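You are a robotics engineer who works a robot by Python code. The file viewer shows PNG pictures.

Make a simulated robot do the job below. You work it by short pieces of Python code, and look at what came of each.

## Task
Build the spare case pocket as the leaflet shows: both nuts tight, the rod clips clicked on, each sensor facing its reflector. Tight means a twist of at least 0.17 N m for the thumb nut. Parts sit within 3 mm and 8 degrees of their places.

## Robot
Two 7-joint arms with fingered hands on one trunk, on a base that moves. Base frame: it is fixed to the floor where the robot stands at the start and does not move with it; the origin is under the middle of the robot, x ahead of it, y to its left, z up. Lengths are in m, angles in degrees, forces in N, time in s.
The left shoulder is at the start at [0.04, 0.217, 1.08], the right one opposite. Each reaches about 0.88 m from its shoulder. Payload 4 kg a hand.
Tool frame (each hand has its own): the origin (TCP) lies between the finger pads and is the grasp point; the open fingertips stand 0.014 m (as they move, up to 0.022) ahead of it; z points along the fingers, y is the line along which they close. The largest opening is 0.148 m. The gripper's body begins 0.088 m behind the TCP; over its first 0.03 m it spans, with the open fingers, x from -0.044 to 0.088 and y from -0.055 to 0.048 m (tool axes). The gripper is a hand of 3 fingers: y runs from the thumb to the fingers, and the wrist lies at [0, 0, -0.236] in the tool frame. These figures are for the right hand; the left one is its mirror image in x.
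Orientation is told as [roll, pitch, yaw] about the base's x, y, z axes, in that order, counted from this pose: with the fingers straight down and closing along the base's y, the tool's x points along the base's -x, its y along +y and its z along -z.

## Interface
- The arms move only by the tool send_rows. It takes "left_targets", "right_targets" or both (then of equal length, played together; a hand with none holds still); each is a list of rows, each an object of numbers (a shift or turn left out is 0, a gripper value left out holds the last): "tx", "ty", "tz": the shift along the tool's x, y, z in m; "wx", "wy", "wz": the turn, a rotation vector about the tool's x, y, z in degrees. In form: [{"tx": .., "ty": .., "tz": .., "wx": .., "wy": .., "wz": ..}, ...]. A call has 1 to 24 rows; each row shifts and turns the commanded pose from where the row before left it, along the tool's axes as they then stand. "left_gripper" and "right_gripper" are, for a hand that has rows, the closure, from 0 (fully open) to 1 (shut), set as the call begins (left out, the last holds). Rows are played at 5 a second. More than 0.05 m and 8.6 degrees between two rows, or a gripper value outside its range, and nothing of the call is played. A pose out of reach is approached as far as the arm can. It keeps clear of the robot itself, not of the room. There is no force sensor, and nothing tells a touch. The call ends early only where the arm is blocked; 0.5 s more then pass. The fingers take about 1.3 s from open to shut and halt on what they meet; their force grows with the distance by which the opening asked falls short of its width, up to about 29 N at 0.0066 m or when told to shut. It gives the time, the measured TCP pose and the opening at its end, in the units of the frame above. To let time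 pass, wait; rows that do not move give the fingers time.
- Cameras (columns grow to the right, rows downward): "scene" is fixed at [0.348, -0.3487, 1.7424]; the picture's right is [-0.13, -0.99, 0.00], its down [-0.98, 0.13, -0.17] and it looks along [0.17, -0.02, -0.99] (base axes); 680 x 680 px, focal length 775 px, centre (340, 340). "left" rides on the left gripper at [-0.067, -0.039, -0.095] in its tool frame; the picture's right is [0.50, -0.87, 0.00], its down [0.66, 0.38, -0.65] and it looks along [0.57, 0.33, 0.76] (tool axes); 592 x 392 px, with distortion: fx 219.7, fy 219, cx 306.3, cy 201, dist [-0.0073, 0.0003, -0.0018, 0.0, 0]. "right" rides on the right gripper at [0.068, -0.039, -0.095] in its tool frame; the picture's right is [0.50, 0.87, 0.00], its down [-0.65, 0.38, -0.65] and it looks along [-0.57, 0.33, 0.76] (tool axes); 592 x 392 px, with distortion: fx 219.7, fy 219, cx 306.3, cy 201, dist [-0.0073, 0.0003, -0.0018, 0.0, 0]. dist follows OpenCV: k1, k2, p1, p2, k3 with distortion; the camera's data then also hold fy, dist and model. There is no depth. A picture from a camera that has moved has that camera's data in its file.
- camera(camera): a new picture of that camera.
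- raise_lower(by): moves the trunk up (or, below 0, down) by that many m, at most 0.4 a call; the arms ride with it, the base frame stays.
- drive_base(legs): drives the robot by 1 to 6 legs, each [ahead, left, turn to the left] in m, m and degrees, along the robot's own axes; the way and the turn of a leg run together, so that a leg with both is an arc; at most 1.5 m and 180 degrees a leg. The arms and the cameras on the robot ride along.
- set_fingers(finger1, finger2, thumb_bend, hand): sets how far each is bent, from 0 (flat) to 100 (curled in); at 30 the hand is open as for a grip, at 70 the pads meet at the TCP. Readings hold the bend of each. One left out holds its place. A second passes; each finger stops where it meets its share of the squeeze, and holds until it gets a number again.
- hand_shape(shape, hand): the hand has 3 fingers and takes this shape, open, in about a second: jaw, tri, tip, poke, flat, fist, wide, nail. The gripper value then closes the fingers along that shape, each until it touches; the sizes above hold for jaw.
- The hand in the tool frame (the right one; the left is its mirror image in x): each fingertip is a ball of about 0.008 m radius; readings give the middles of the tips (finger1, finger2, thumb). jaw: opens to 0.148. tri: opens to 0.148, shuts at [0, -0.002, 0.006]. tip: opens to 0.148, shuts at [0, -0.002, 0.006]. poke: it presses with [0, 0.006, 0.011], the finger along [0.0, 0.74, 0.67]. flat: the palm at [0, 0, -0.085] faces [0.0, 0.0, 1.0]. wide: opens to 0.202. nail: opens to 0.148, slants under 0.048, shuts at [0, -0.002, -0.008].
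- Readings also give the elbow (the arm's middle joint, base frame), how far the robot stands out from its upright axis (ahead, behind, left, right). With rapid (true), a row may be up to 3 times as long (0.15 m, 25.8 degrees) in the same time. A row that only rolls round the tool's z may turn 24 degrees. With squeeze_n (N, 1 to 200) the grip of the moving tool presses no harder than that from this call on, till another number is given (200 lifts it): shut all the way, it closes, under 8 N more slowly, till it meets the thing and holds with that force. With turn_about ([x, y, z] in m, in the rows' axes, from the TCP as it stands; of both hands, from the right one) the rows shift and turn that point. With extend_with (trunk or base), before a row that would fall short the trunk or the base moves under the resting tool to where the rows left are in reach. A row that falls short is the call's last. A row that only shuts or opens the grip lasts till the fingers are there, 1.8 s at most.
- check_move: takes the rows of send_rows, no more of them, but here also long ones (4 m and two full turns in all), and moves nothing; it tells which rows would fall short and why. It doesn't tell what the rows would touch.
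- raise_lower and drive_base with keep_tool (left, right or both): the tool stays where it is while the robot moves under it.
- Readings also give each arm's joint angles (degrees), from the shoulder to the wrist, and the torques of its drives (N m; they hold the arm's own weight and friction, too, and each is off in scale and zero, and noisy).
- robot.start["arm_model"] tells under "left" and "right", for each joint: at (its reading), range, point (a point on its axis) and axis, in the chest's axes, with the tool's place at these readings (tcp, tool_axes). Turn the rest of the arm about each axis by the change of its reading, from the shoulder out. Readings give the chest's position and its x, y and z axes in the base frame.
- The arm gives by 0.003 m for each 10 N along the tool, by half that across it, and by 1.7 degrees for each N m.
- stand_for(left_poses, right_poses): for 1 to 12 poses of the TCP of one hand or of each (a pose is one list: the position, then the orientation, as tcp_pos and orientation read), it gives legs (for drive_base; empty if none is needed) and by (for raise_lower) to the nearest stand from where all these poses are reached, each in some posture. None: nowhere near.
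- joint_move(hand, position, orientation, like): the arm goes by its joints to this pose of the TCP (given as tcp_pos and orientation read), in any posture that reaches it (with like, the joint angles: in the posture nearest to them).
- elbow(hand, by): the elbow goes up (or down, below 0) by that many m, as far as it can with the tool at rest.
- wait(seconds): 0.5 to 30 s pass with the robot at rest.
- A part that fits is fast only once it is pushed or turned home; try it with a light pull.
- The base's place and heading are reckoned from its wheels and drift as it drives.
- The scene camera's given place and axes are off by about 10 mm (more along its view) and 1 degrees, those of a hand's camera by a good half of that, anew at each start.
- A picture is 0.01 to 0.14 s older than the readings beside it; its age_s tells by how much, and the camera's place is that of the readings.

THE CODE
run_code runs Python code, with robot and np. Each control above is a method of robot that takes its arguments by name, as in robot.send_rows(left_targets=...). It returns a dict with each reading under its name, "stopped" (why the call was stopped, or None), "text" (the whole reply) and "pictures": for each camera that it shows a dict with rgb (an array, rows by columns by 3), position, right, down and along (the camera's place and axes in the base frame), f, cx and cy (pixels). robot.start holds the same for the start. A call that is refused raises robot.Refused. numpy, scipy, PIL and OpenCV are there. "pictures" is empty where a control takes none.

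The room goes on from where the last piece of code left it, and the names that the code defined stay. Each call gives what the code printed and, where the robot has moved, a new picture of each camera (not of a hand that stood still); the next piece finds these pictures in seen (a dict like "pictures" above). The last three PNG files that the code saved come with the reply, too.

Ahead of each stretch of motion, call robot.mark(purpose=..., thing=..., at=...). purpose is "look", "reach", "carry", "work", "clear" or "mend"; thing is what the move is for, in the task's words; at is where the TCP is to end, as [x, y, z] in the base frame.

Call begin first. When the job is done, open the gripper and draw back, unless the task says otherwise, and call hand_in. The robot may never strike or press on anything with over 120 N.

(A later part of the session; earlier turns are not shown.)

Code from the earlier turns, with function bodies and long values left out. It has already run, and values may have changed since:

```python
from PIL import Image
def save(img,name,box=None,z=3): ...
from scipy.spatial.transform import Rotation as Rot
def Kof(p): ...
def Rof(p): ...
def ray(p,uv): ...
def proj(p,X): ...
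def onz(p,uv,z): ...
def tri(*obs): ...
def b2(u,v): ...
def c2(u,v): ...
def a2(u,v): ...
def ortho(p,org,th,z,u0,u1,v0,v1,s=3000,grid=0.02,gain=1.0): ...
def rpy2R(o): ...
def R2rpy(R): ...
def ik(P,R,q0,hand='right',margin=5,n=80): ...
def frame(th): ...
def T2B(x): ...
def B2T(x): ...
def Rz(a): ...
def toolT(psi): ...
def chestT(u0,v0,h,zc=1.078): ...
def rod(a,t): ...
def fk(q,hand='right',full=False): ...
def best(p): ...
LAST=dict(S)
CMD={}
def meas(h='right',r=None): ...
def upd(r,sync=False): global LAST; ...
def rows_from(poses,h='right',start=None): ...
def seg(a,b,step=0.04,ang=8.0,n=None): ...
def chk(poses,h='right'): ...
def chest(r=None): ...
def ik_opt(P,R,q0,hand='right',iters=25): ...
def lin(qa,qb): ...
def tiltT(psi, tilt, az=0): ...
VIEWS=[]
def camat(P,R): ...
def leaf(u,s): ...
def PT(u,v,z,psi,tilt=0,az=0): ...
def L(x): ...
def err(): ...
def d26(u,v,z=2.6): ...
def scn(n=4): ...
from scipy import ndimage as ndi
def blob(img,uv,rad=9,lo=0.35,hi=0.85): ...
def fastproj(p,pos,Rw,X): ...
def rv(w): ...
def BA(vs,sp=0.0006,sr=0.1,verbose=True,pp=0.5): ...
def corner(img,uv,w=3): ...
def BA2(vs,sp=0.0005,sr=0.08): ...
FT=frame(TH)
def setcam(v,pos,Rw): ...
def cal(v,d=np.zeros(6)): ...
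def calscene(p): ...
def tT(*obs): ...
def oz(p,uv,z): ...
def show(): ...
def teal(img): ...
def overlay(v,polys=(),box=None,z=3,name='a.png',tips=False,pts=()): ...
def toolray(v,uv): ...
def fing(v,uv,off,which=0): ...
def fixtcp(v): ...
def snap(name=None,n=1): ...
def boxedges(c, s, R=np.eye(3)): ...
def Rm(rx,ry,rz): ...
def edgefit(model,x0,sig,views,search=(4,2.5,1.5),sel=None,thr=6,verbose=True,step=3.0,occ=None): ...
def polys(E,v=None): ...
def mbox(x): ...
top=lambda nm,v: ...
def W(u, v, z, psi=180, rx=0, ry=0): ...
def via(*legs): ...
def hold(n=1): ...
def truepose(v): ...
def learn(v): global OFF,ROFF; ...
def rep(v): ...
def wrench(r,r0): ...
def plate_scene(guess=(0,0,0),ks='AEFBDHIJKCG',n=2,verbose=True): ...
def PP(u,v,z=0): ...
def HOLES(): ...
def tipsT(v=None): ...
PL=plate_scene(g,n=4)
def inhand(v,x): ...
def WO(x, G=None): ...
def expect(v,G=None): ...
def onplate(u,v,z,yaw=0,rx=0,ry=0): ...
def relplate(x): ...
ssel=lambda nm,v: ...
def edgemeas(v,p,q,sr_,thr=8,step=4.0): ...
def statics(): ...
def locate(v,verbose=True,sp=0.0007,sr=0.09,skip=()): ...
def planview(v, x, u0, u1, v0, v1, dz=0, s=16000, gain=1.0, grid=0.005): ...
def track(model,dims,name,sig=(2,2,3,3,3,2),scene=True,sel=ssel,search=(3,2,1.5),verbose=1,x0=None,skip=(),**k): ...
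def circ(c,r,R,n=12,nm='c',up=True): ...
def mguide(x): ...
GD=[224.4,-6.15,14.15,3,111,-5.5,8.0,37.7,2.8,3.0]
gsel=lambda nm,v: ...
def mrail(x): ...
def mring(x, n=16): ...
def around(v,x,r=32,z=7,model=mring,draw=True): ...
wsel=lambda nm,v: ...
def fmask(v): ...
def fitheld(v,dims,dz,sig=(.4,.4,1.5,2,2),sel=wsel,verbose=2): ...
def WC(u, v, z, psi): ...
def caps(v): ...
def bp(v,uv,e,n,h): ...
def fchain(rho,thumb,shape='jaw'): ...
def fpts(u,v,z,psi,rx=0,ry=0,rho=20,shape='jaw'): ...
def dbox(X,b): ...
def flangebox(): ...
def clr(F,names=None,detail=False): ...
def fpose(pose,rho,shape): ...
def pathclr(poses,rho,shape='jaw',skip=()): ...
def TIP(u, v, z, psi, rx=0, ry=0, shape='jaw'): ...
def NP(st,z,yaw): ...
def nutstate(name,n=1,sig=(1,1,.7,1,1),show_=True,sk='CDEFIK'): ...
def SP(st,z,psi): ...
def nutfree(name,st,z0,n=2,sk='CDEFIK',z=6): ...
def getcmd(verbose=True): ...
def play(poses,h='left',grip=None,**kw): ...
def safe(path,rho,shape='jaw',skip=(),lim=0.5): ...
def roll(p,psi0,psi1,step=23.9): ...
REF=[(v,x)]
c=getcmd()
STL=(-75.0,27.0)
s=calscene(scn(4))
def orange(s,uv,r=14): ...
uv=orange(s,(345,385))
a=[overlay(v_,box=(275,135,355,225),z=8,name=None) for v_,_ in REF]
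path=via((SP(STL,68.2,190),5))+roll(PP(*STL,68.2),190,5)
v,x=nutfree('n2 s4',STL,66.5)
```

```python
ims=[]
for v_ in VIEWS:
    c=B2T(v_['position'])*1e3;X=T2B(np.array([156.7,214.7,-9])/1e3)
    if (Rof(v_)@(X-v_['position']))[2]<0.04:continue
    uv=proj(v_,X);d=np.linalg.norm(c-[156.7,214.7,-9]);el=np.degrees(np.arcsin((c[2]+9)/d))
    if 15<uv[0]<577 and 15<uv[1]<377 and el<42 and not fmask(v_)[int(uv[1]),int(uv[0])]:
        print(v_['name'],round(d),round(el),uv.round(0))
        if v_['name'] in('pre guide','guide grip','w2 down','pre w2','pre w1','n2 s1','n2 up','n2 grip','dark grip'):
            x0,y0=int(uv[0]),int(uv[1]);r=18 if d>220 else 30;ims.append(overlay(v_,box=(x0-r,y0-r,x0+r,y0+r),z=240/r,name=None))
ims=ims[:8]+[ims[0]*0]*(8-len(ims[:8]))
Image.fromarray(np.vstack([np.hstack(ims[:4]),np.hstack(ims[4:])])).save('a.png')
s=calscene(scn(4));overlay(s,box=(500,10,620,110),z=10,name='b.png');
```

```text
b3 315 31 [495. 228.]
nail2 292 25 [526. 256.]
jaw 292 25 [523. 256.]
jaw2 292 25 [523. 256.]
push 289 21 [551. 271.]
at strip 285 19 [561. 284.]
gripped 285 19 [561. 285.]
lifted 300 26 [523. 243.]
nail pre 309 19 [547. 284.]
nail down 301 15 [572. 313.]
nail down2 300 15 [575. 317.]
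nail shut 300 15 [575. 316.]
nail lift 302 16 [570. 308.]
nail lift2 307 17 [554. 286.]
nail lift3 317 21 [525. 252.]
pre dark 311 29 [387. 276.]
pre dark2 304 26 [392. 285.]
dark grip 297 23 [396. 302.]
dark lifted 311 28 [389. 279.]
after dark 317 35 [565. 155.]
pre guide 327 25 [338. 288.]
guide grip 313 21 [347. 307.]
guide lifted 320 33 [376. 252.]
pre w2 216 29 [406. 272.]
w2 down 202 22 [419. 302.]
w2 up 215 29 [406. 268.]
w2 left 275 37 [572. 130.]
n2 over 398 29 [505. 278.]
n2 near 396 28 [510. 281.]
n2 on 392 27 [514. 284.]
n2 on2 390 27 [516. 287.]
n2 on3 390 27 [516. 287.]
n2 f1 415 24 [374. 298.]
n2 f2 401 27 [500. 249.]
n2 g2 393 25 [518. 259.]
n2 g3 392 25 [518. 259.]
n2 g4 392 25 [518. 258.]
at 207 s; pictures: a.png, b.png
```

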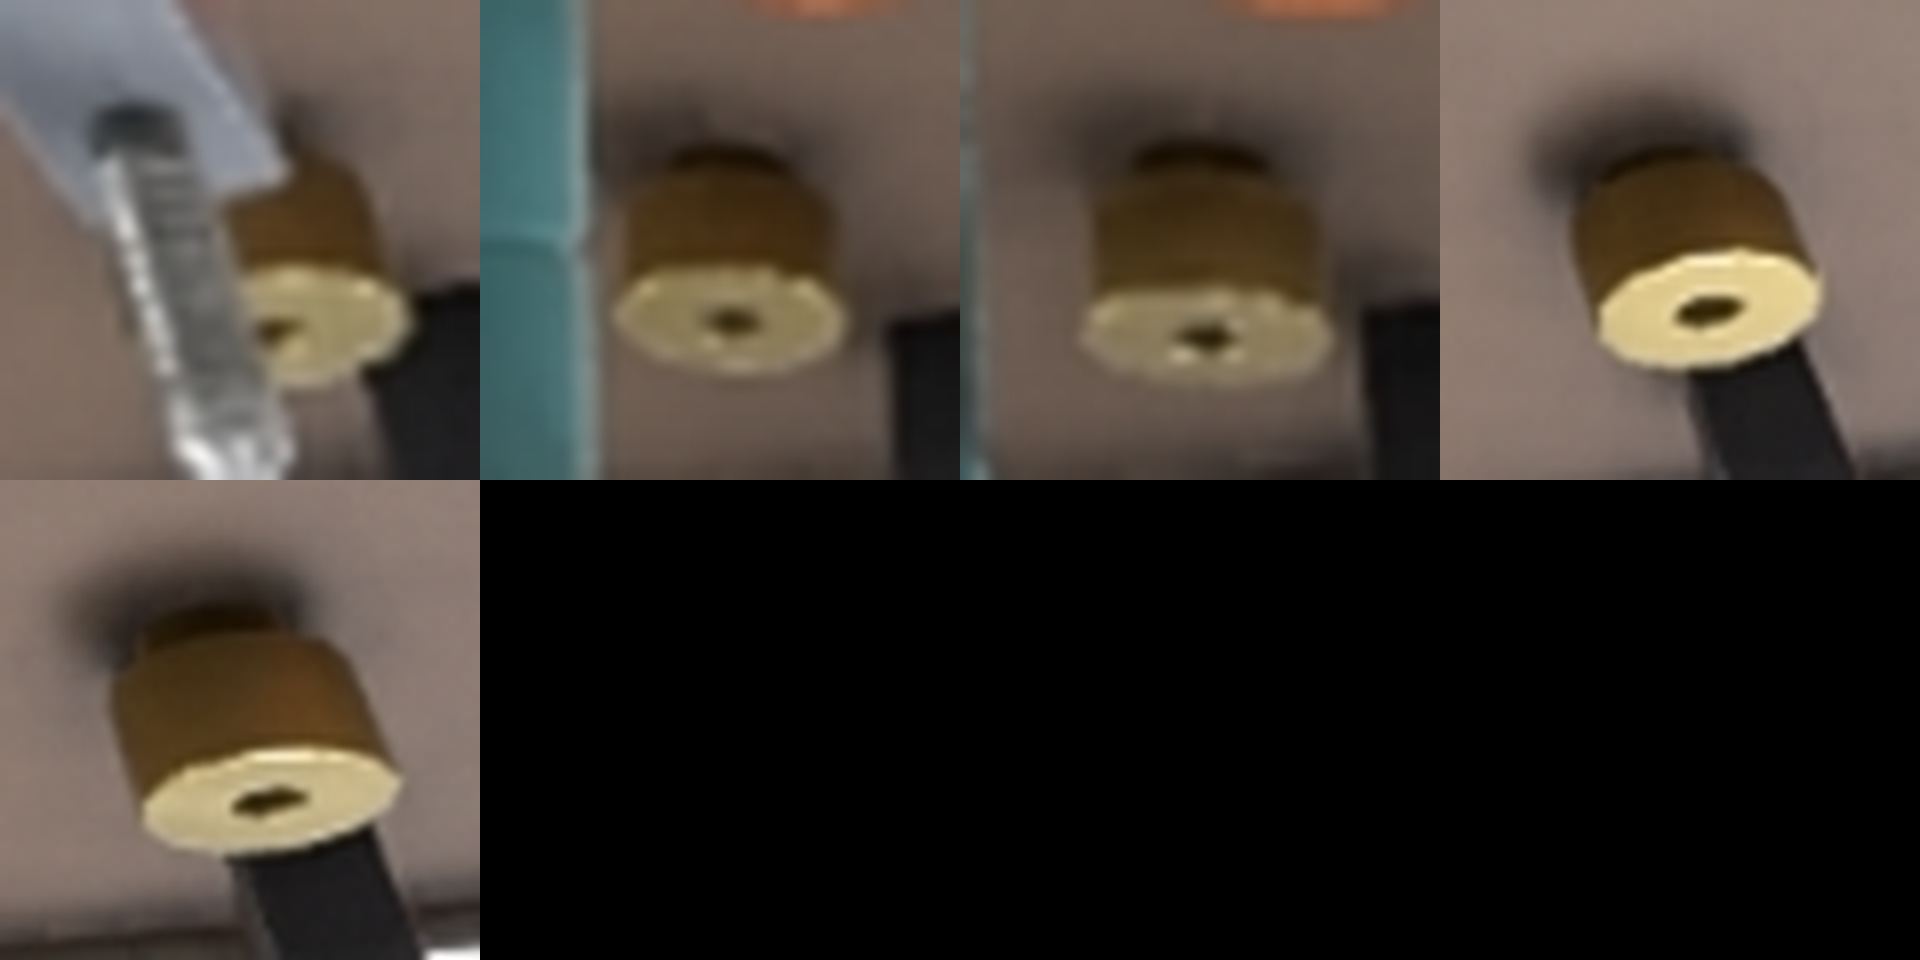

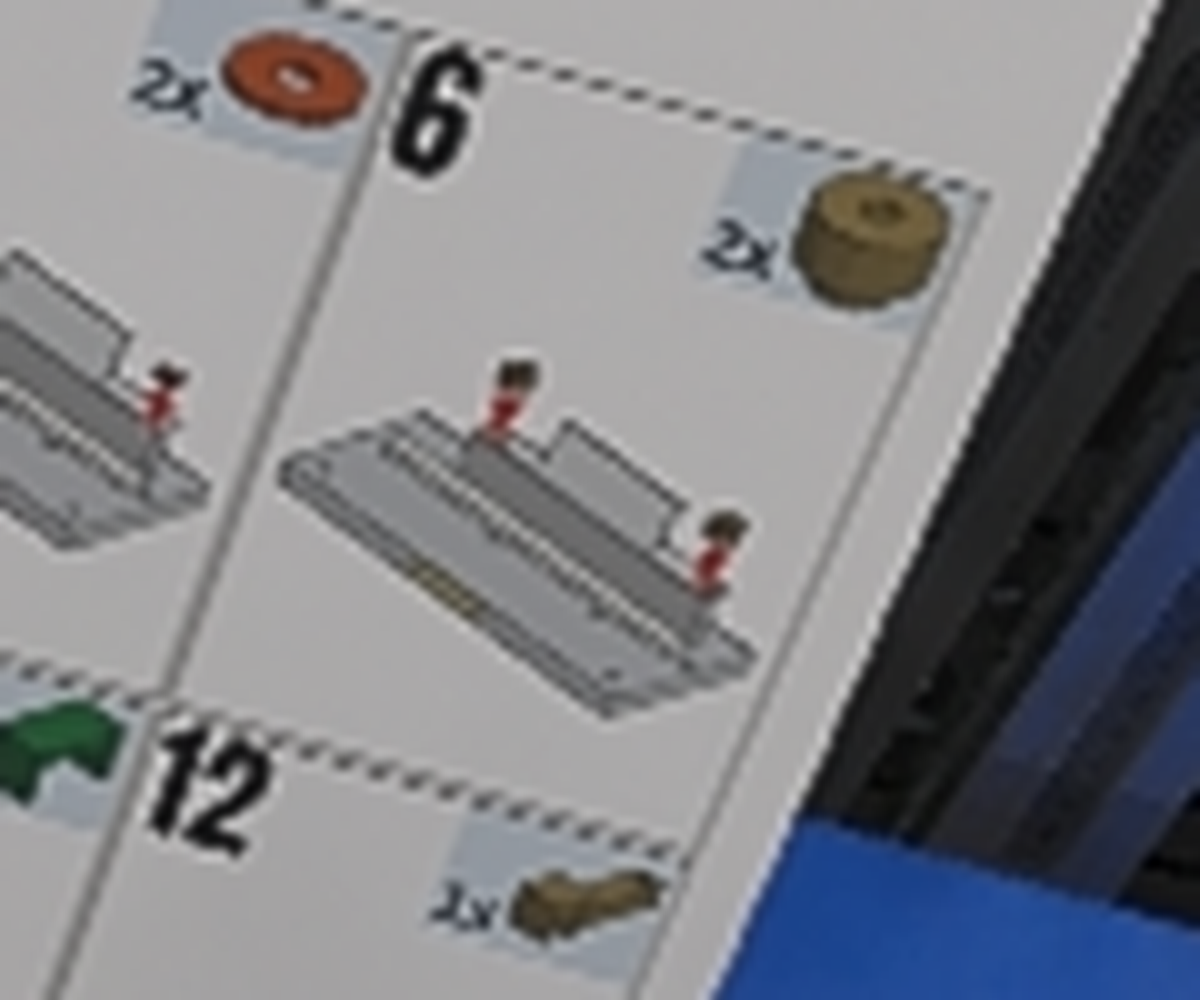

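```python
play(hold(1),grip=0.80,squeeze_n=200)
path=via((SP(STL,75,8),8))+roll(PP(*STL,75),8,190)+[SP(STL,68.0,193)];play(safe(path,23))
v,x=nutfree('n2 g5',STL,66.3);REF.append((v,x))
play(hold(1),grip=1.0,squeeze_n=12);show();print(LAST['left_joint torques'])
def psinow():
    return truepose({'true':meas('left')})[1]
def turn_on(st,z,psi0,psi1,step=47,stop=-0.08):
    safe(roll(PP(*st,z),psi0,psi1),17);a=psi0
    while a>psi1+1e-6:
        b=max(psi1,a-step);play(roll(PP(*st,z),a,b));a=b;t=LAST['left_joint torques'][6]
        print('psi %.0f read %.1f tq7 %.2f'%(a,psinow(),t),(np.array(LAST['left_fingertips'])*1e3).round(1)[:,:2].tolist())
        if t<stop:break
    return a
a=turn_on(STL,68.0,193,5)
v,x=nutfree('n2 s5',STL,66)
```

```text
clear {'flange': 2.1, 'dark': 10.3, 'guide': 6.5} rows 10 ['every row is in reach']
true [-74.83   8.32  68.3 ] psi 193.09 tilt [-0.17  0.01] true-cmd [ 1.09  0.29 -0.5 ] [-0.17  0.01  0.09]
fit [-74.09   8.83  66.82   0.     0.     0.    11.25   3.3   12.  ] sd [0.17 0.05 0.22 0.   0.   0.   0.   0.   0.  ]
nut [-73.88  26.88  66.82   0.     0.    -1.31] tq [5.1, -7.45, 2.1, 1.72, 0.11, -0.23, 0.16]
shape jaw w 0.0201 bend [66.0, 66.0, 64.0] tips [[-14.3, 8.0, 4.8], [14.0, 8.1, 5.9], [0.1, -18.3, 4.3]]
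[4.31, -6.6, 2.05, 1.65, 0.05, -0.18, 0.2]
clear {'flange': 1.0, 'dark': 10.3, 'guide': 6.5} rows 8 ['every row is in reach']
psi 146 read 146.3 tq7 0.14 [[-14.3, 8.0], [14.0, 8.1], [0.1, -18.3]]
psi 99 read 99.2 tq7 0.14 [[-14.3, 8.0], [12.9, 7.9], [0.1, -18.3]]
psi 52 read 52.1 tq7 0.10 [[-14.8, 8.9], [14.0, 7.9], [0.4, -16.8]]
psi 5 read 5.3 tq7 0.10 [[-13.6, 8.1], [13.0, 8.6], [0.4, -16.8]]
true [-75.19   8.5   67.68] psi 5.41 tilt [0.07 0.09] true-cmd [ 0.73  0.47 -1.12] [0.07 0.09 0.41]
fit [-76.12   8.92  65.55   0.     0.     0.    11.25   3.3   12.  ] sd [0.18 0.08 0.23 0.   0.   0.   0.   0.   0.  ]
nut [-75.91  27.02  65.55   0.     0.    -1.31] tq [4.85, 0.57, 2.38, 1.47, 0.6, -0.24, 0.1]
at 216 s; pictures: scene, a.png
```

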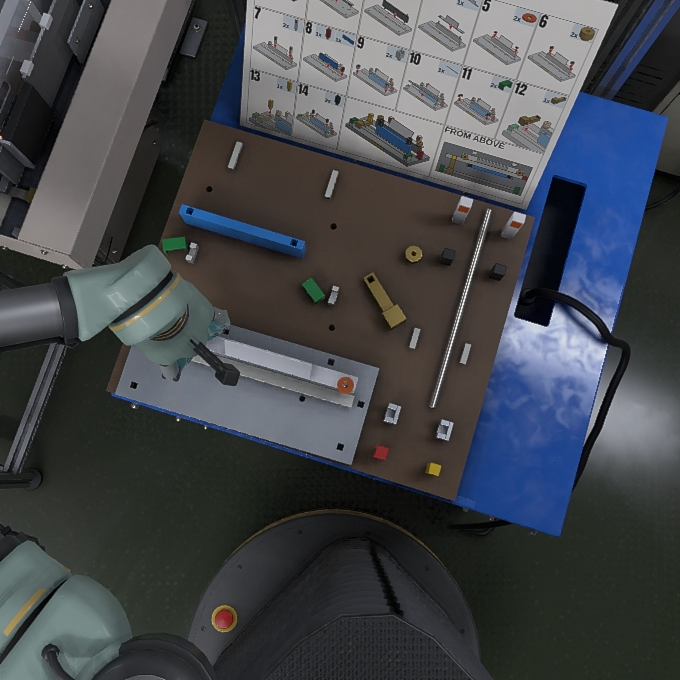

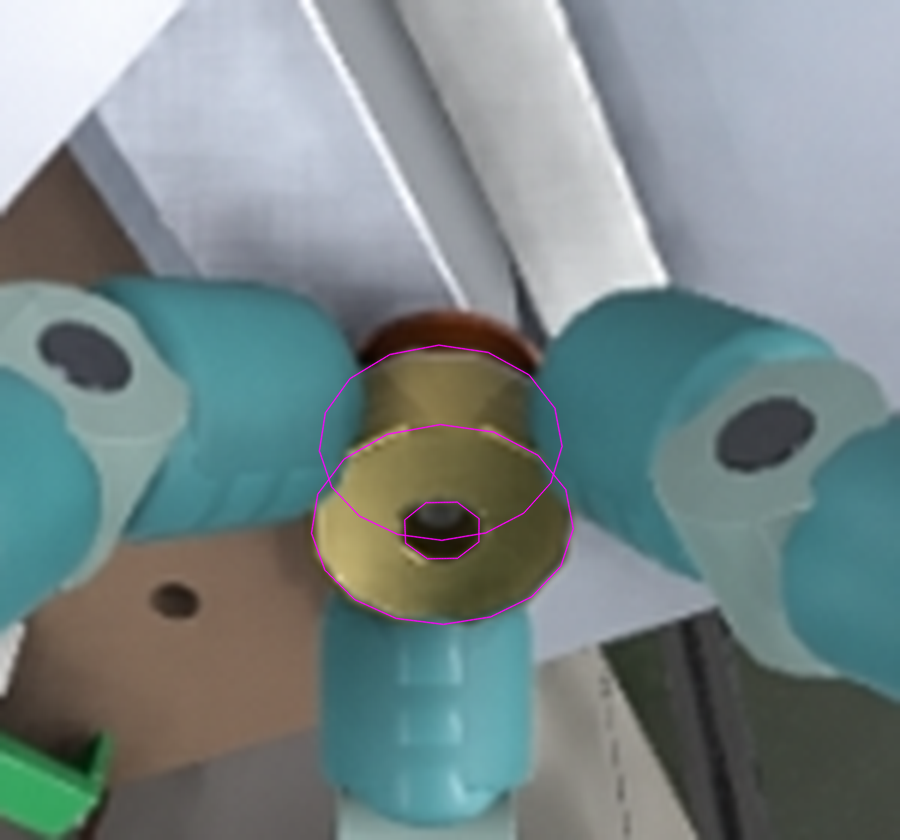

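```python
play(hold(1),grip=0.80,squeeze_n=200)
path=via((SP(STL,75,8),8))+roll(PP(*STL,75),8,190)+[SP(STL,67.6,193)];play(safe(path,23))
v,x=nutfree('n2 g6',STL,65.8);REF.append((v,x))
a=[overlay(v_,box=(285,140,345,220),z=6,name=None) for v_,_ in REF];Image.fromarray(np.hstack(a)).save('b.png')
play(hold(1),grip=1.0,squeeze_n=12);show();print(LAST['left_joint torques'])
a=turn_on(STL,67.6,193,5)
v,x=nutfree('n2 s6',STL,65.3)
```

```text
clear {'flange': 2.1, 'dark': 9.9, 'guide': 6.1} rows 10 ['every row is in reach']
true [-75.02   8.2   68.34] psi 193.32 tilt [-0.13  0.  ] true-cmd [ 0.89  0.17 -0.06] [-0.13  0.    0.32]
fit [-74.12   8.88  66.4    0.     0.     0.    11.25   3.3   12.  ] sd [0.16 0.05 0.2  0.   0.   0.   0.   0.   0.  ]
nut [-73.91  26.93  66.4    0.     0.    -1.31] tq [4.36, -7.4, 1.66, 1.59, 0.19, -0.17, 0.16]
shape jaw w 0.0187 bend [66.0, 66.0, 65.0] tips [[-14.2, 8.4, 5.1], [14.2, 8.0, 5.2], [0.0, -16.9, 6.8]]
[4.98, -7.23, 1.28, 2.31, 0.42, -0.22, 0.21]
clear {'flange': 0.7, 'dark': 9.9, 'guide': 6.1} rows 8 ['every row is in reach']
psi 146 read 146.1 tq7 0.15 [[-14.6, 9.1], [15.3, 8.3], [0.0, -16.9]]
psi 99 read 99.1 tq7 0.14 [[-14.1, 7.7], [13.9, 8.3], [0.0, -16.9]]
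psi 52 read 52.0 tq7 0.15 [[-14.1, 7.7], [13.9, 8.3], [0.0, -16.9]]
psi 5 read 5.1 tq7 0.07 [[-14.7, 8.2], [14.1, 8.0], [-0.7, -16.0]]
true [-75.15   8.27  67.05] psi 5.16 tilt [0.13 0.1 ] true-cmd [ 0.76  0.25 -1.35] [0.13 0.1  0.16]
fit [-76.74   8.97  65.23   0.     0.     0.    11.25   3.3   12.  ] sd [0.17 0.08 0.22 0.   0.   0.   0.   0.   0.  ]
nut [-76.53  27.08  65.23   0.     0.    -1.31] tq [3.91, 1.46, 1.74, 1.87, 0.6, -0.06, 0.07]
at 226 s; pictures: scene, b.png, a.png
```

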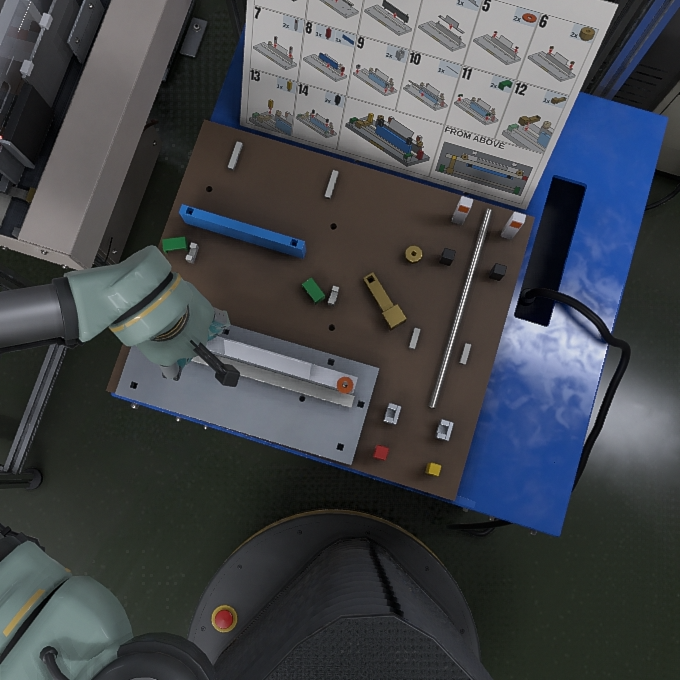

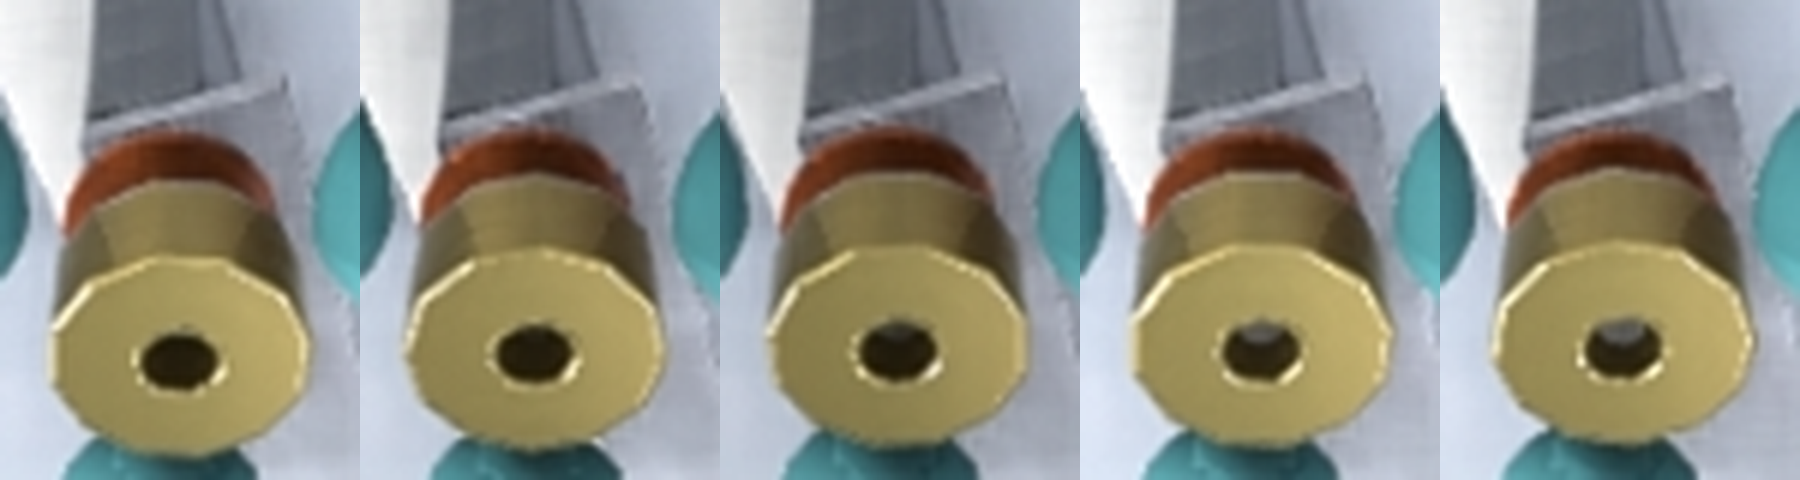

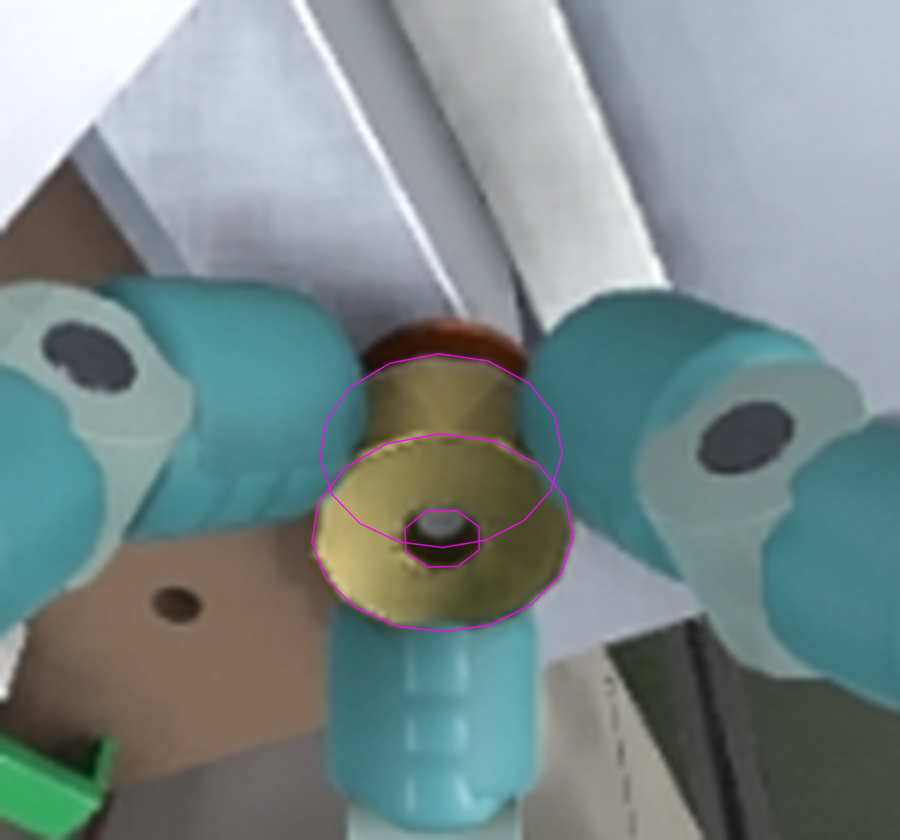

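```python
play(hold(1),grip=0.80,squeeze_n=200)
path=via((SP(STL,75,8),8))+roll(PP(*STL,75),8,190)+[SP(STL,67.5,193)];play(safe(path,23))
v,x=nutfree('n2 g7',STL,65.8);REF.append((v,x))
play(hold(1),grip=1.0,squeeze_n=12);show();print(LAST['left_joint torques'])
a=turn_on(STL,67.5,193,5)
v,x=nutfree('n2 s7',STL,65.0)
```

```text
clear {'flange': 2.1, 'dark': 9.8, 'guide': 6.0} rows 10 ['every row is in reach']
true [-74.87   8.99  67.43] psi 193.00 tilt [-0.17 -0.06] true-cmd [ 1.05  0.96 -0.87] [-0.17 -0.06  0.  ]
fit [-74.76   8.87  65.98   0.     0.     0.    11.25   3.3   12.  ] sd [0.15 0.05 0.2  0.   0.   0.   0.   0.   0.  ]
nut [-74.55  26.93  65.98   0.     0.    -1.31] tq [4.51, -7.68, 1.9, 1.51, 0.13, -0.19, 0.2]
shape jaw w 0.0185 bend [65.0, 66.0, 64.0] tips [[-13.8, 7.6, 5.8], [13.8, 8.0, 5.8], [0.2, -16.8, 6.1]]
[4.84, -6.89, 1.85, 1.58, 0.03, -0.18, 0.1]
clear {'flange': 0.7, 'dark': 9.8, 'guide': 6.0} rows 8 ['every row is in reach']
psi 146 read 146.1 tq7 0.12 [[-14.0, 9.1], [13.8, 8.0], [0.2, -16.8]]
psi 99 read 99.2 tq7 0.10 [[-14.0, 9.1], [13.8, 8.0], [0.2, -16.8]]
psi 52 read 52.2 tq7 0.06 [[-13.7, 8.8], [13.8, 8.0], [0.2, -16.8]]
psi 5 read 5.1 tq7 0.15 [[-13.7, 8.8], [14.2, 8.1], [0.2, -16.8]]
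true [-75.24   8.55  67.26] psi 5.11 tilt [ 0.02 -0.07] true-cmd [ 0.68  0.53 -1.04] [ 0.02 -0.07  0.11]
fit [-76.43   8.1   65.03   0.     0.     0.    11.25   3.3   12.  ] sd [0.17 0.07 0.22 0.   0.   0.   0.   0.   0.  ]
nut [-76.24  26.2   65.03   0.     0.    -1.31] tq [4.95, 0.42, 2.09, 1.47, 0.38, -0.16, 0.15]
at 235 s; pictures: scene, a.png
```

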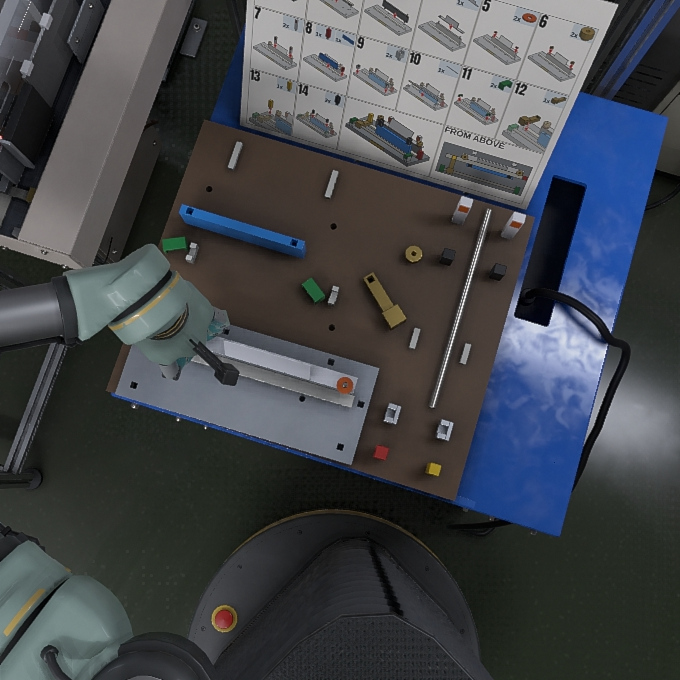

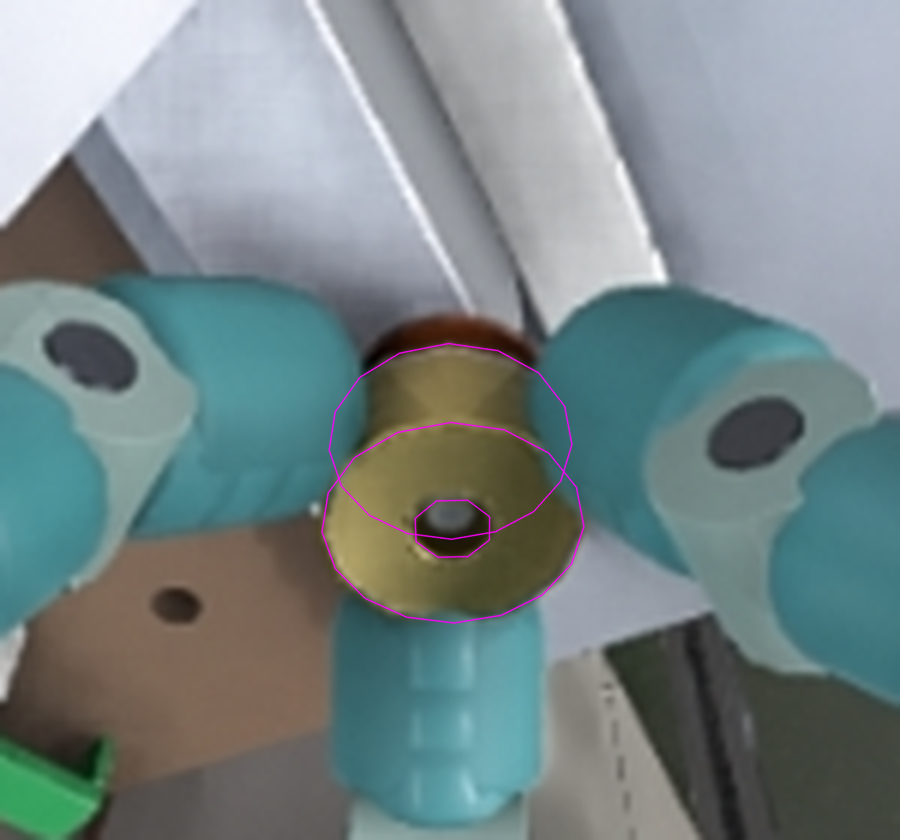

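```python
play(hold(1),grip=0.80,squeeze_n=200)
path=via((SP(STL,75,8),8))+roll(PP(*STL,75),8,190)+[SP(STL,67.3,193)];play(safe(path,23))
v,x=nutfree('n2 g8',STL,65.4);REF.append((v,x))
a=[overlay(v_,box=(285,140,345,220),z=6,name=None) for v_,_ in REF[-5:]];Image.fromarray(np.hstack(a)).save('b.png')
play(hold(1),grip=1.0,squeeze_n=12);show();print(LAST['left_joint torques'])
a=turn_on(STL,67.3,193,5)
v,x=nutfree('n2 s8',STL,64.6)
```

```text
clear {'flange': 2.1, 'dark': 9.6, 'guide': 5.8} rows 10 ['every row is in reach']
true [-74.98   9.73  68.53] psi 192.97 tilt [-0.1  -0.12] true-cmd [0.93 1.7  0.43] [-0.1  -0.12 -0.03]
fit [-74.71   8.87  65.32   0.     0.     0.    11.25   3.3   12.  ] sd [0.17 0.06 0.23 0.   0.   0.   0.   0.   0.  ]
nut [-74.49  26.94  65.32   0.     0.    -1.31] tq [5.25, -6.62, 1.71, 1.61, 0.07, -0.19, 0.23]
shape jaw w 0.018 bend [66.0, 66.0, 65.0] tips [[-14.5, 8.2, 6.2], [13.1, 9.1, 5.3], [-1.4, -17.0, 5.9]]
[4.91, -8.39, 1.56, 2.65, 0.24, -0.18, 0.24]
clear {'flange': 0.5, 'dark': 9.6, 'guide': 5.8} rows 8 ['every row is in reach']
psi 146 read 146.1 tq7 0.12 [[-14.5, 8.2], [13.9, 7.5], [-1.4, -17.0]]
psi 99 read 99.3 tq7 0.06 [[-14.5, 8.2], [13.9, 7.5], [0.5, -17.1]]
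psi 52 read 52.2 tq7 0.07 [[-12.9, 8.3], [14.9, 8.6], [-0.2, -17.5]]
psi 5 read 5.3 tq7 -0.02 [[-12.9, 8.3], [16.0, 7.0], [-0.2, -17.5]]
true [-74.69   8.78  67.44] psi 5.35 tilt [-0.09 -0.04] true-cmd [ 1.23  0.76 -0.66] [-0.09 -0.04  0.35]
fit [-76.89   8.33  64.11   0.     0.     0.    11.25   3.3   12.  ] sd [0.17 0.07 0.22 0.   0.   0.   0.   0.   0.  ]
nut [-76.68  26.44  64.11   0.     0.    -1.31] tq [4.19, 1.44, 1.67, 1.59, 0.02, 0.01, -0.02]
at 244 s; pictures: scene, b.png, a.png
```

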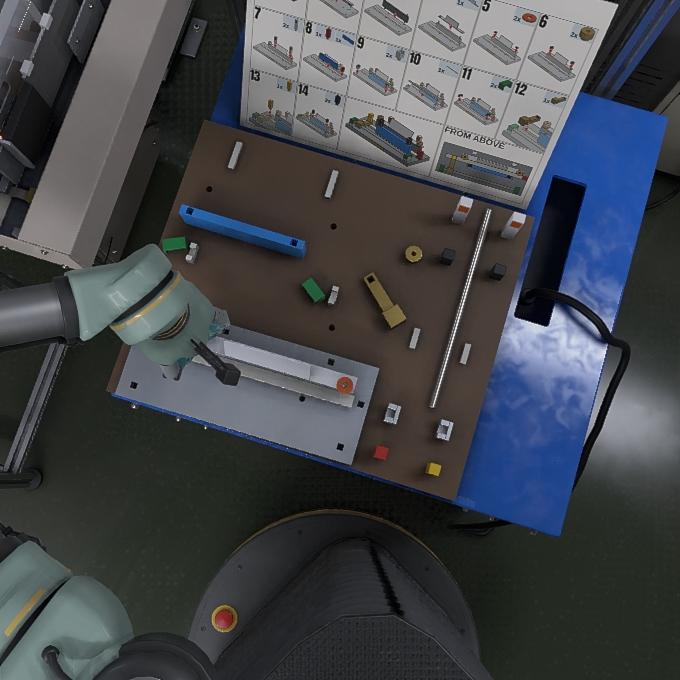

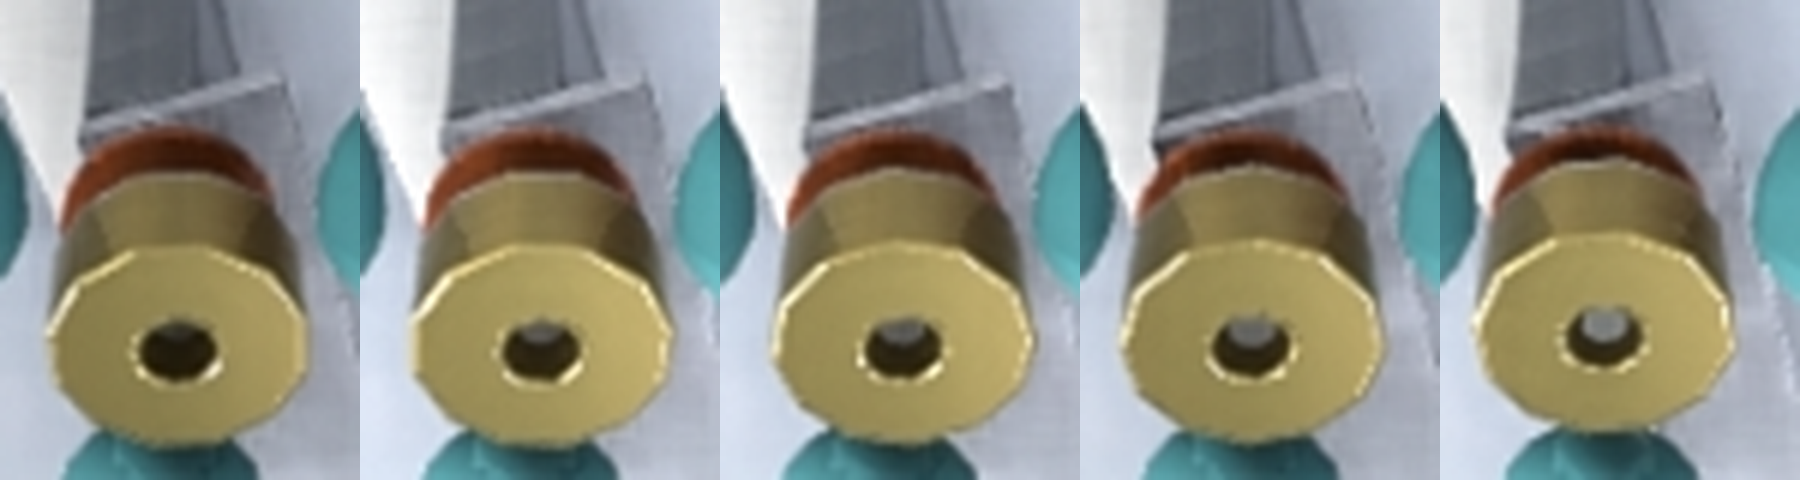

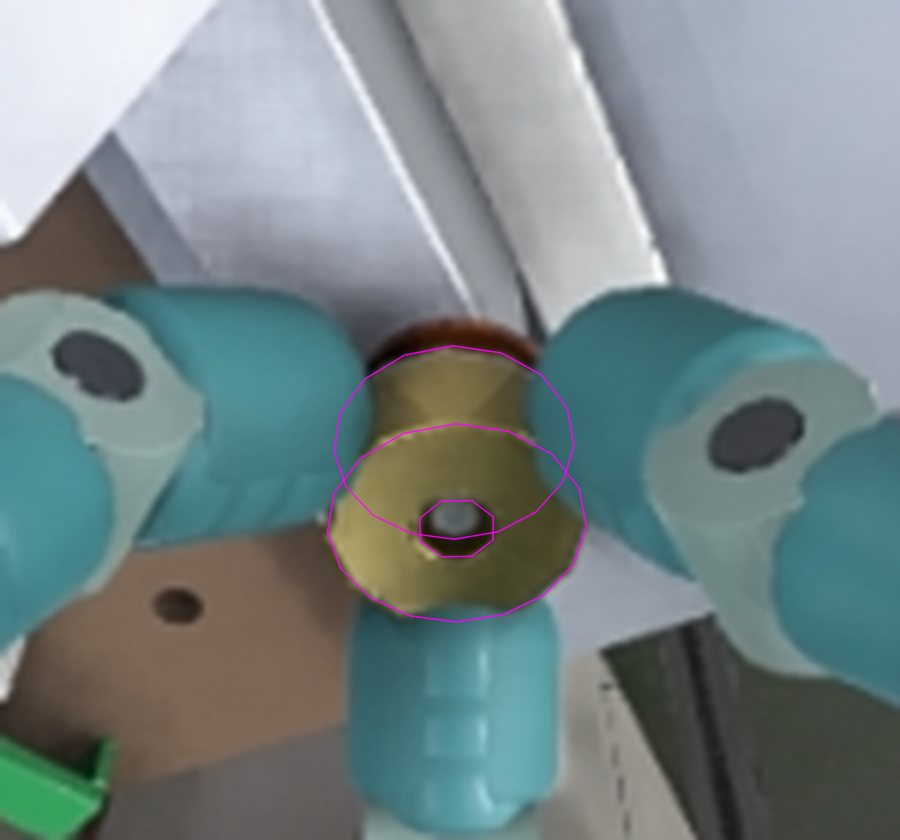

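```python
play(hold(1),grip=0.80,squeeze_n=200)
path=roll(PP(*STL,67.3),5,66)+[SP(STL,64.3,67)];play(safe(path,23,lim=0))
v,x=nutfree('n2 g9',STL,64.8)
play(hold(1),grip=1.0,squeeze_n=18);show();print(LAST['left_joint torques'])
va=snap('n2 t0')
a=turn_on(STL,64.3,67,7,step=12,stop=-0.19)
v,x=nutfree('n2 s9',STL,64.4)
Image.fromarray(np.hstack([overlay(v_,box=(255,130,375,240),z=8,name=None) for v_ in (va,v)])).save('a.png')
```

```text
clear {'flange': 8.7, 'dark': 7.2, 'guide': 3.5} rows 4 ['every row is in reach']
true [-76.03   7.46  64.93] psi 67.21 tilt [-0.23 -0.08] true-cmd [-0.11 -0.56 -0.17] [-0.23 -0.08  0.21]
fit [-75.28   9.46  66.36   0.     0.     0.    11.25   3.3   12.  ] sd [0.15 0.11 0.23 0.   0.   0.   0.   0.   0.  ]
nut [-75.06  27.53  66.36   0.     0.    -1.31] tq [4.95, -1.25, 1.24, 1.96, 0.19, -0.22, 0.09]
shape jaw w 0.0195 bend [66.0, 66.0, 65.0] tips [[-15.0, 8.6, 5.2], [13.5, 7.6, 4.7], [0.2, -16.2, 4.7]]
[4.69, -0.96, 1.48, 2.31, 0.47, -0.2, 0.19]
clear {'flange': 7.8, 'dark': 6.9, 'guide': 2.8} rows 3 ['every row is in reach']
psi 55 read 55.4 tq7 0.19 [[-11.8, 9.6], [15.1, 5.9], [0.2, -16.2]]
psi 43 read 43.5 tq7 0.02 [[-11.8, 9.6], [15.1, 5.9], [0.2, -16.2]]
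psi 31 read 31.5 tq7 -0.13 [[-11.8, 9.6], [15.1, 5.9], [0.2, -16.2]]
psi 19 read 19.7 tq7 -0.14 [[-15.5, 1.5], [13.6, 7.5], [0.3, -14.6]]
psi 7 read 7.5 tq7 -0.09 [[-14.6, 6.0], [16.0, 7.1], [-0.4, -14.2]]
true [-74.48   7.63  64.71] psi 7.54 tilt [0.07 0.21] true-cmd [ 1.44 -0.4  -0.39] [0.07 0.21 0.54]
fit [-75.65   9.88  65.21   0.     0.     0.    11.25   3.3   12.  ] sd [0.24 0.1  0.28 0.   0.   0.   0.   0.   0.  ]
nut [-75.42  27.97  65.21   0.     0.    -1.31] tq [4.67, 1.66, 1.2, 0.73, -0.23, -0.1, -0.09]
at 253 s; pictures: scene, a.png
```

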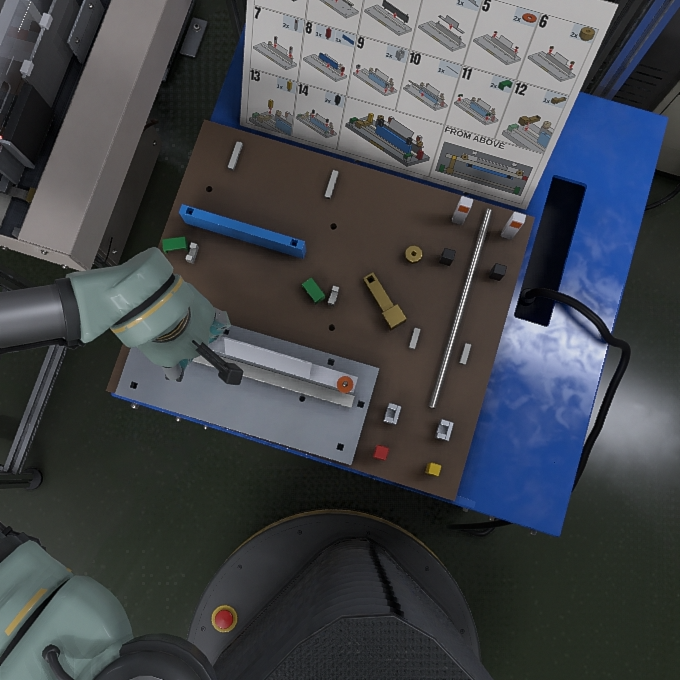

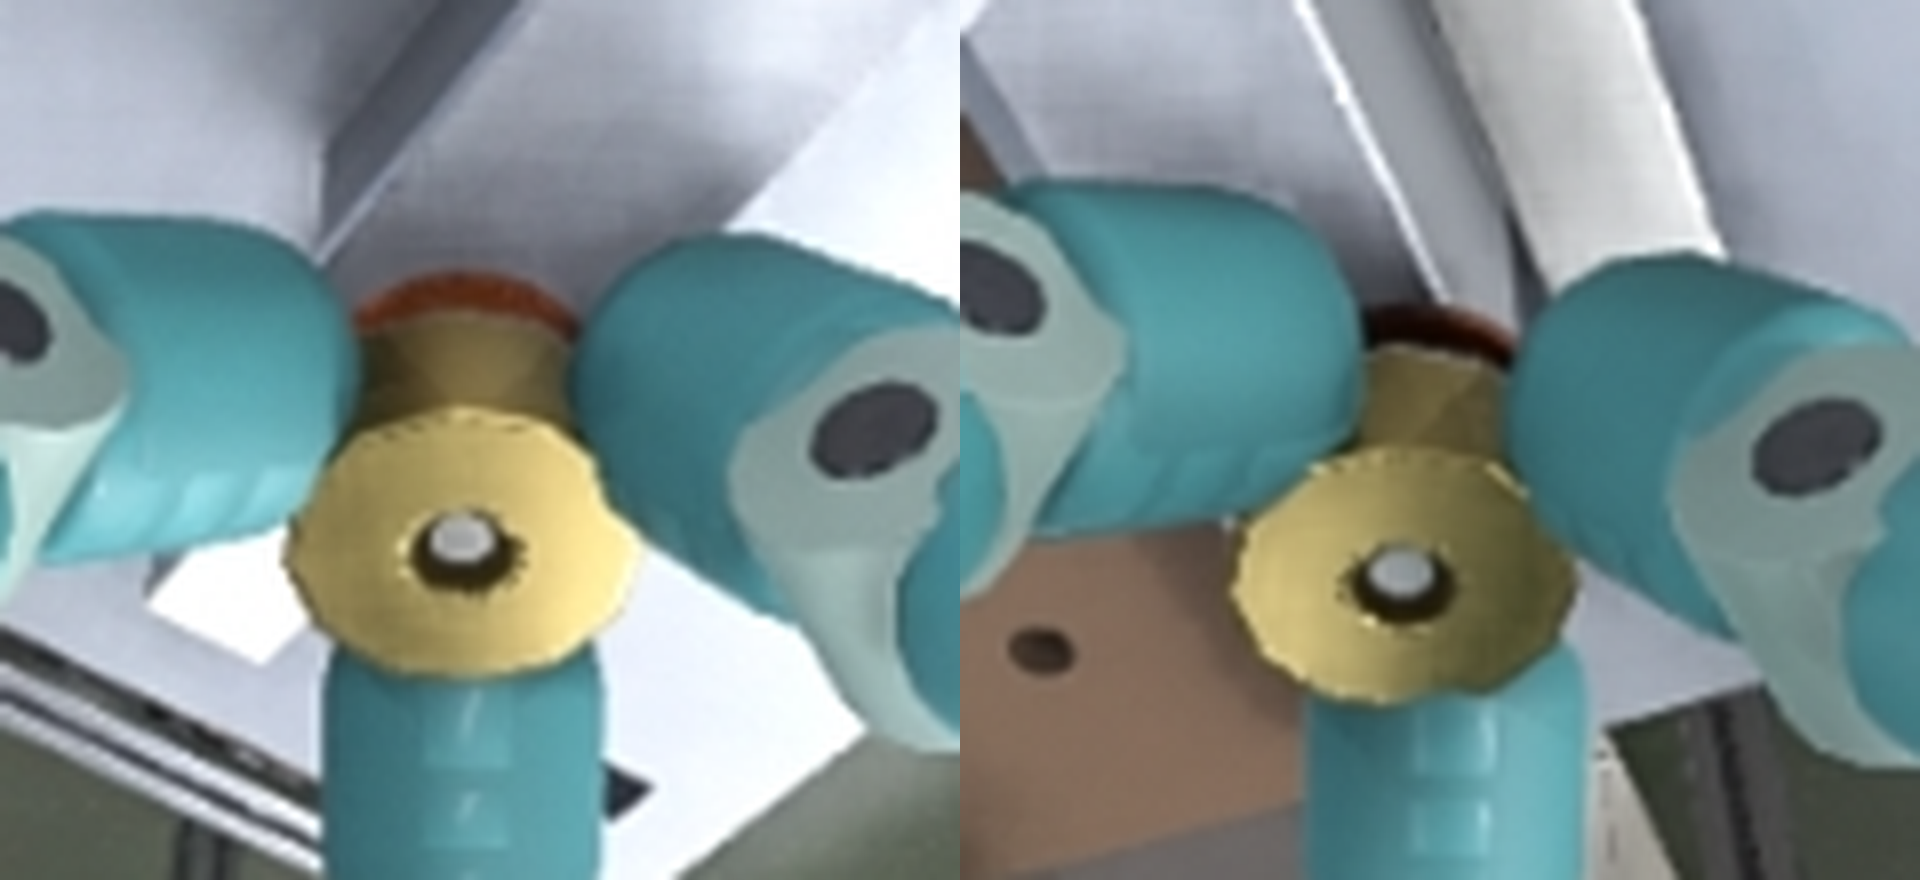

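```python
play(hold(1),grip=0.80,squeeze_n=200)
path=roll(PP(*STL,64.3),7,54);play(safe(path,23,lim=0))
vb=snap('n2 t1');print(LAST['left_joint torques'])
play(hold(1),grip=1.0,squeeze_n=200);show();print(LAST['left_joint torques'])
va=snap('n2 t2')
a=turn_on(STL,64.3,54,9,step=15,stop=-0.2)
v,x=nutfree('n2 s10',STL,64.4)
Image.fromarray(np.hstack([overlay(v_,box=(270,135,360,235),z=7,name=None) for v_ in (vb,va,v)])).save('a.png')
```

```text
clear {'flange': 10.1, 'dark': 8.8, 'guide': 2.8} rows 2 ['every row is in reach']
[4.74, 0.1, 1.53, 2.16, 0.21, -0.16, 0.19]
shape jaw w 0.0181 bend [65.0, 67.0, 66.0] tips [[-15.7, 8.2, 6.1], [13.3, 6.7, 4.4], [-0.1, -14.1, 5.2]]
[4.93, -0.45, 1.83, 2.1, 0.2, -0.15, 0.25]
clear {'flange': 9.2, 'dark': 7.0, 'guide': 2.8} rows 2 ['every row is in reach']
psi 39 read 39.2 tq7 0.11 [[-13.4, 10.8], [14.8, 4.2], [-0.1, -14.1]]
psi 24 read 24.5 tq7 -0.08 [[-11.5, 12.9], [15.3, 1.9], [-0.1, -12.8]]
psi 9 read 10.0 tq7 -0.22 [[-12.9, 12.0], [14.3, 3.8], [-0.1, -12.8]]
true [-76.09   7.87  64.53] psi 10.12 tilt [-0.13 -0.12] true-cmd [-0.18 -0.16 -0.57] [-0.13 -0.12  1.12]
fit [-75.57   9.08  65.1    0.     0.     0.    11.25   3.3   12.  ] sd [0.32 0.13 0.45 0.   0.   0.   0.   0.   0.  ]
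nut [-75.35  27.16  65.1    0.     0.    -1.31] tq [5.99, 1.97, 2.33, 2.35, 0.45, -0.29, -0.22]
at 260 s; pictures: scene, a.png
```

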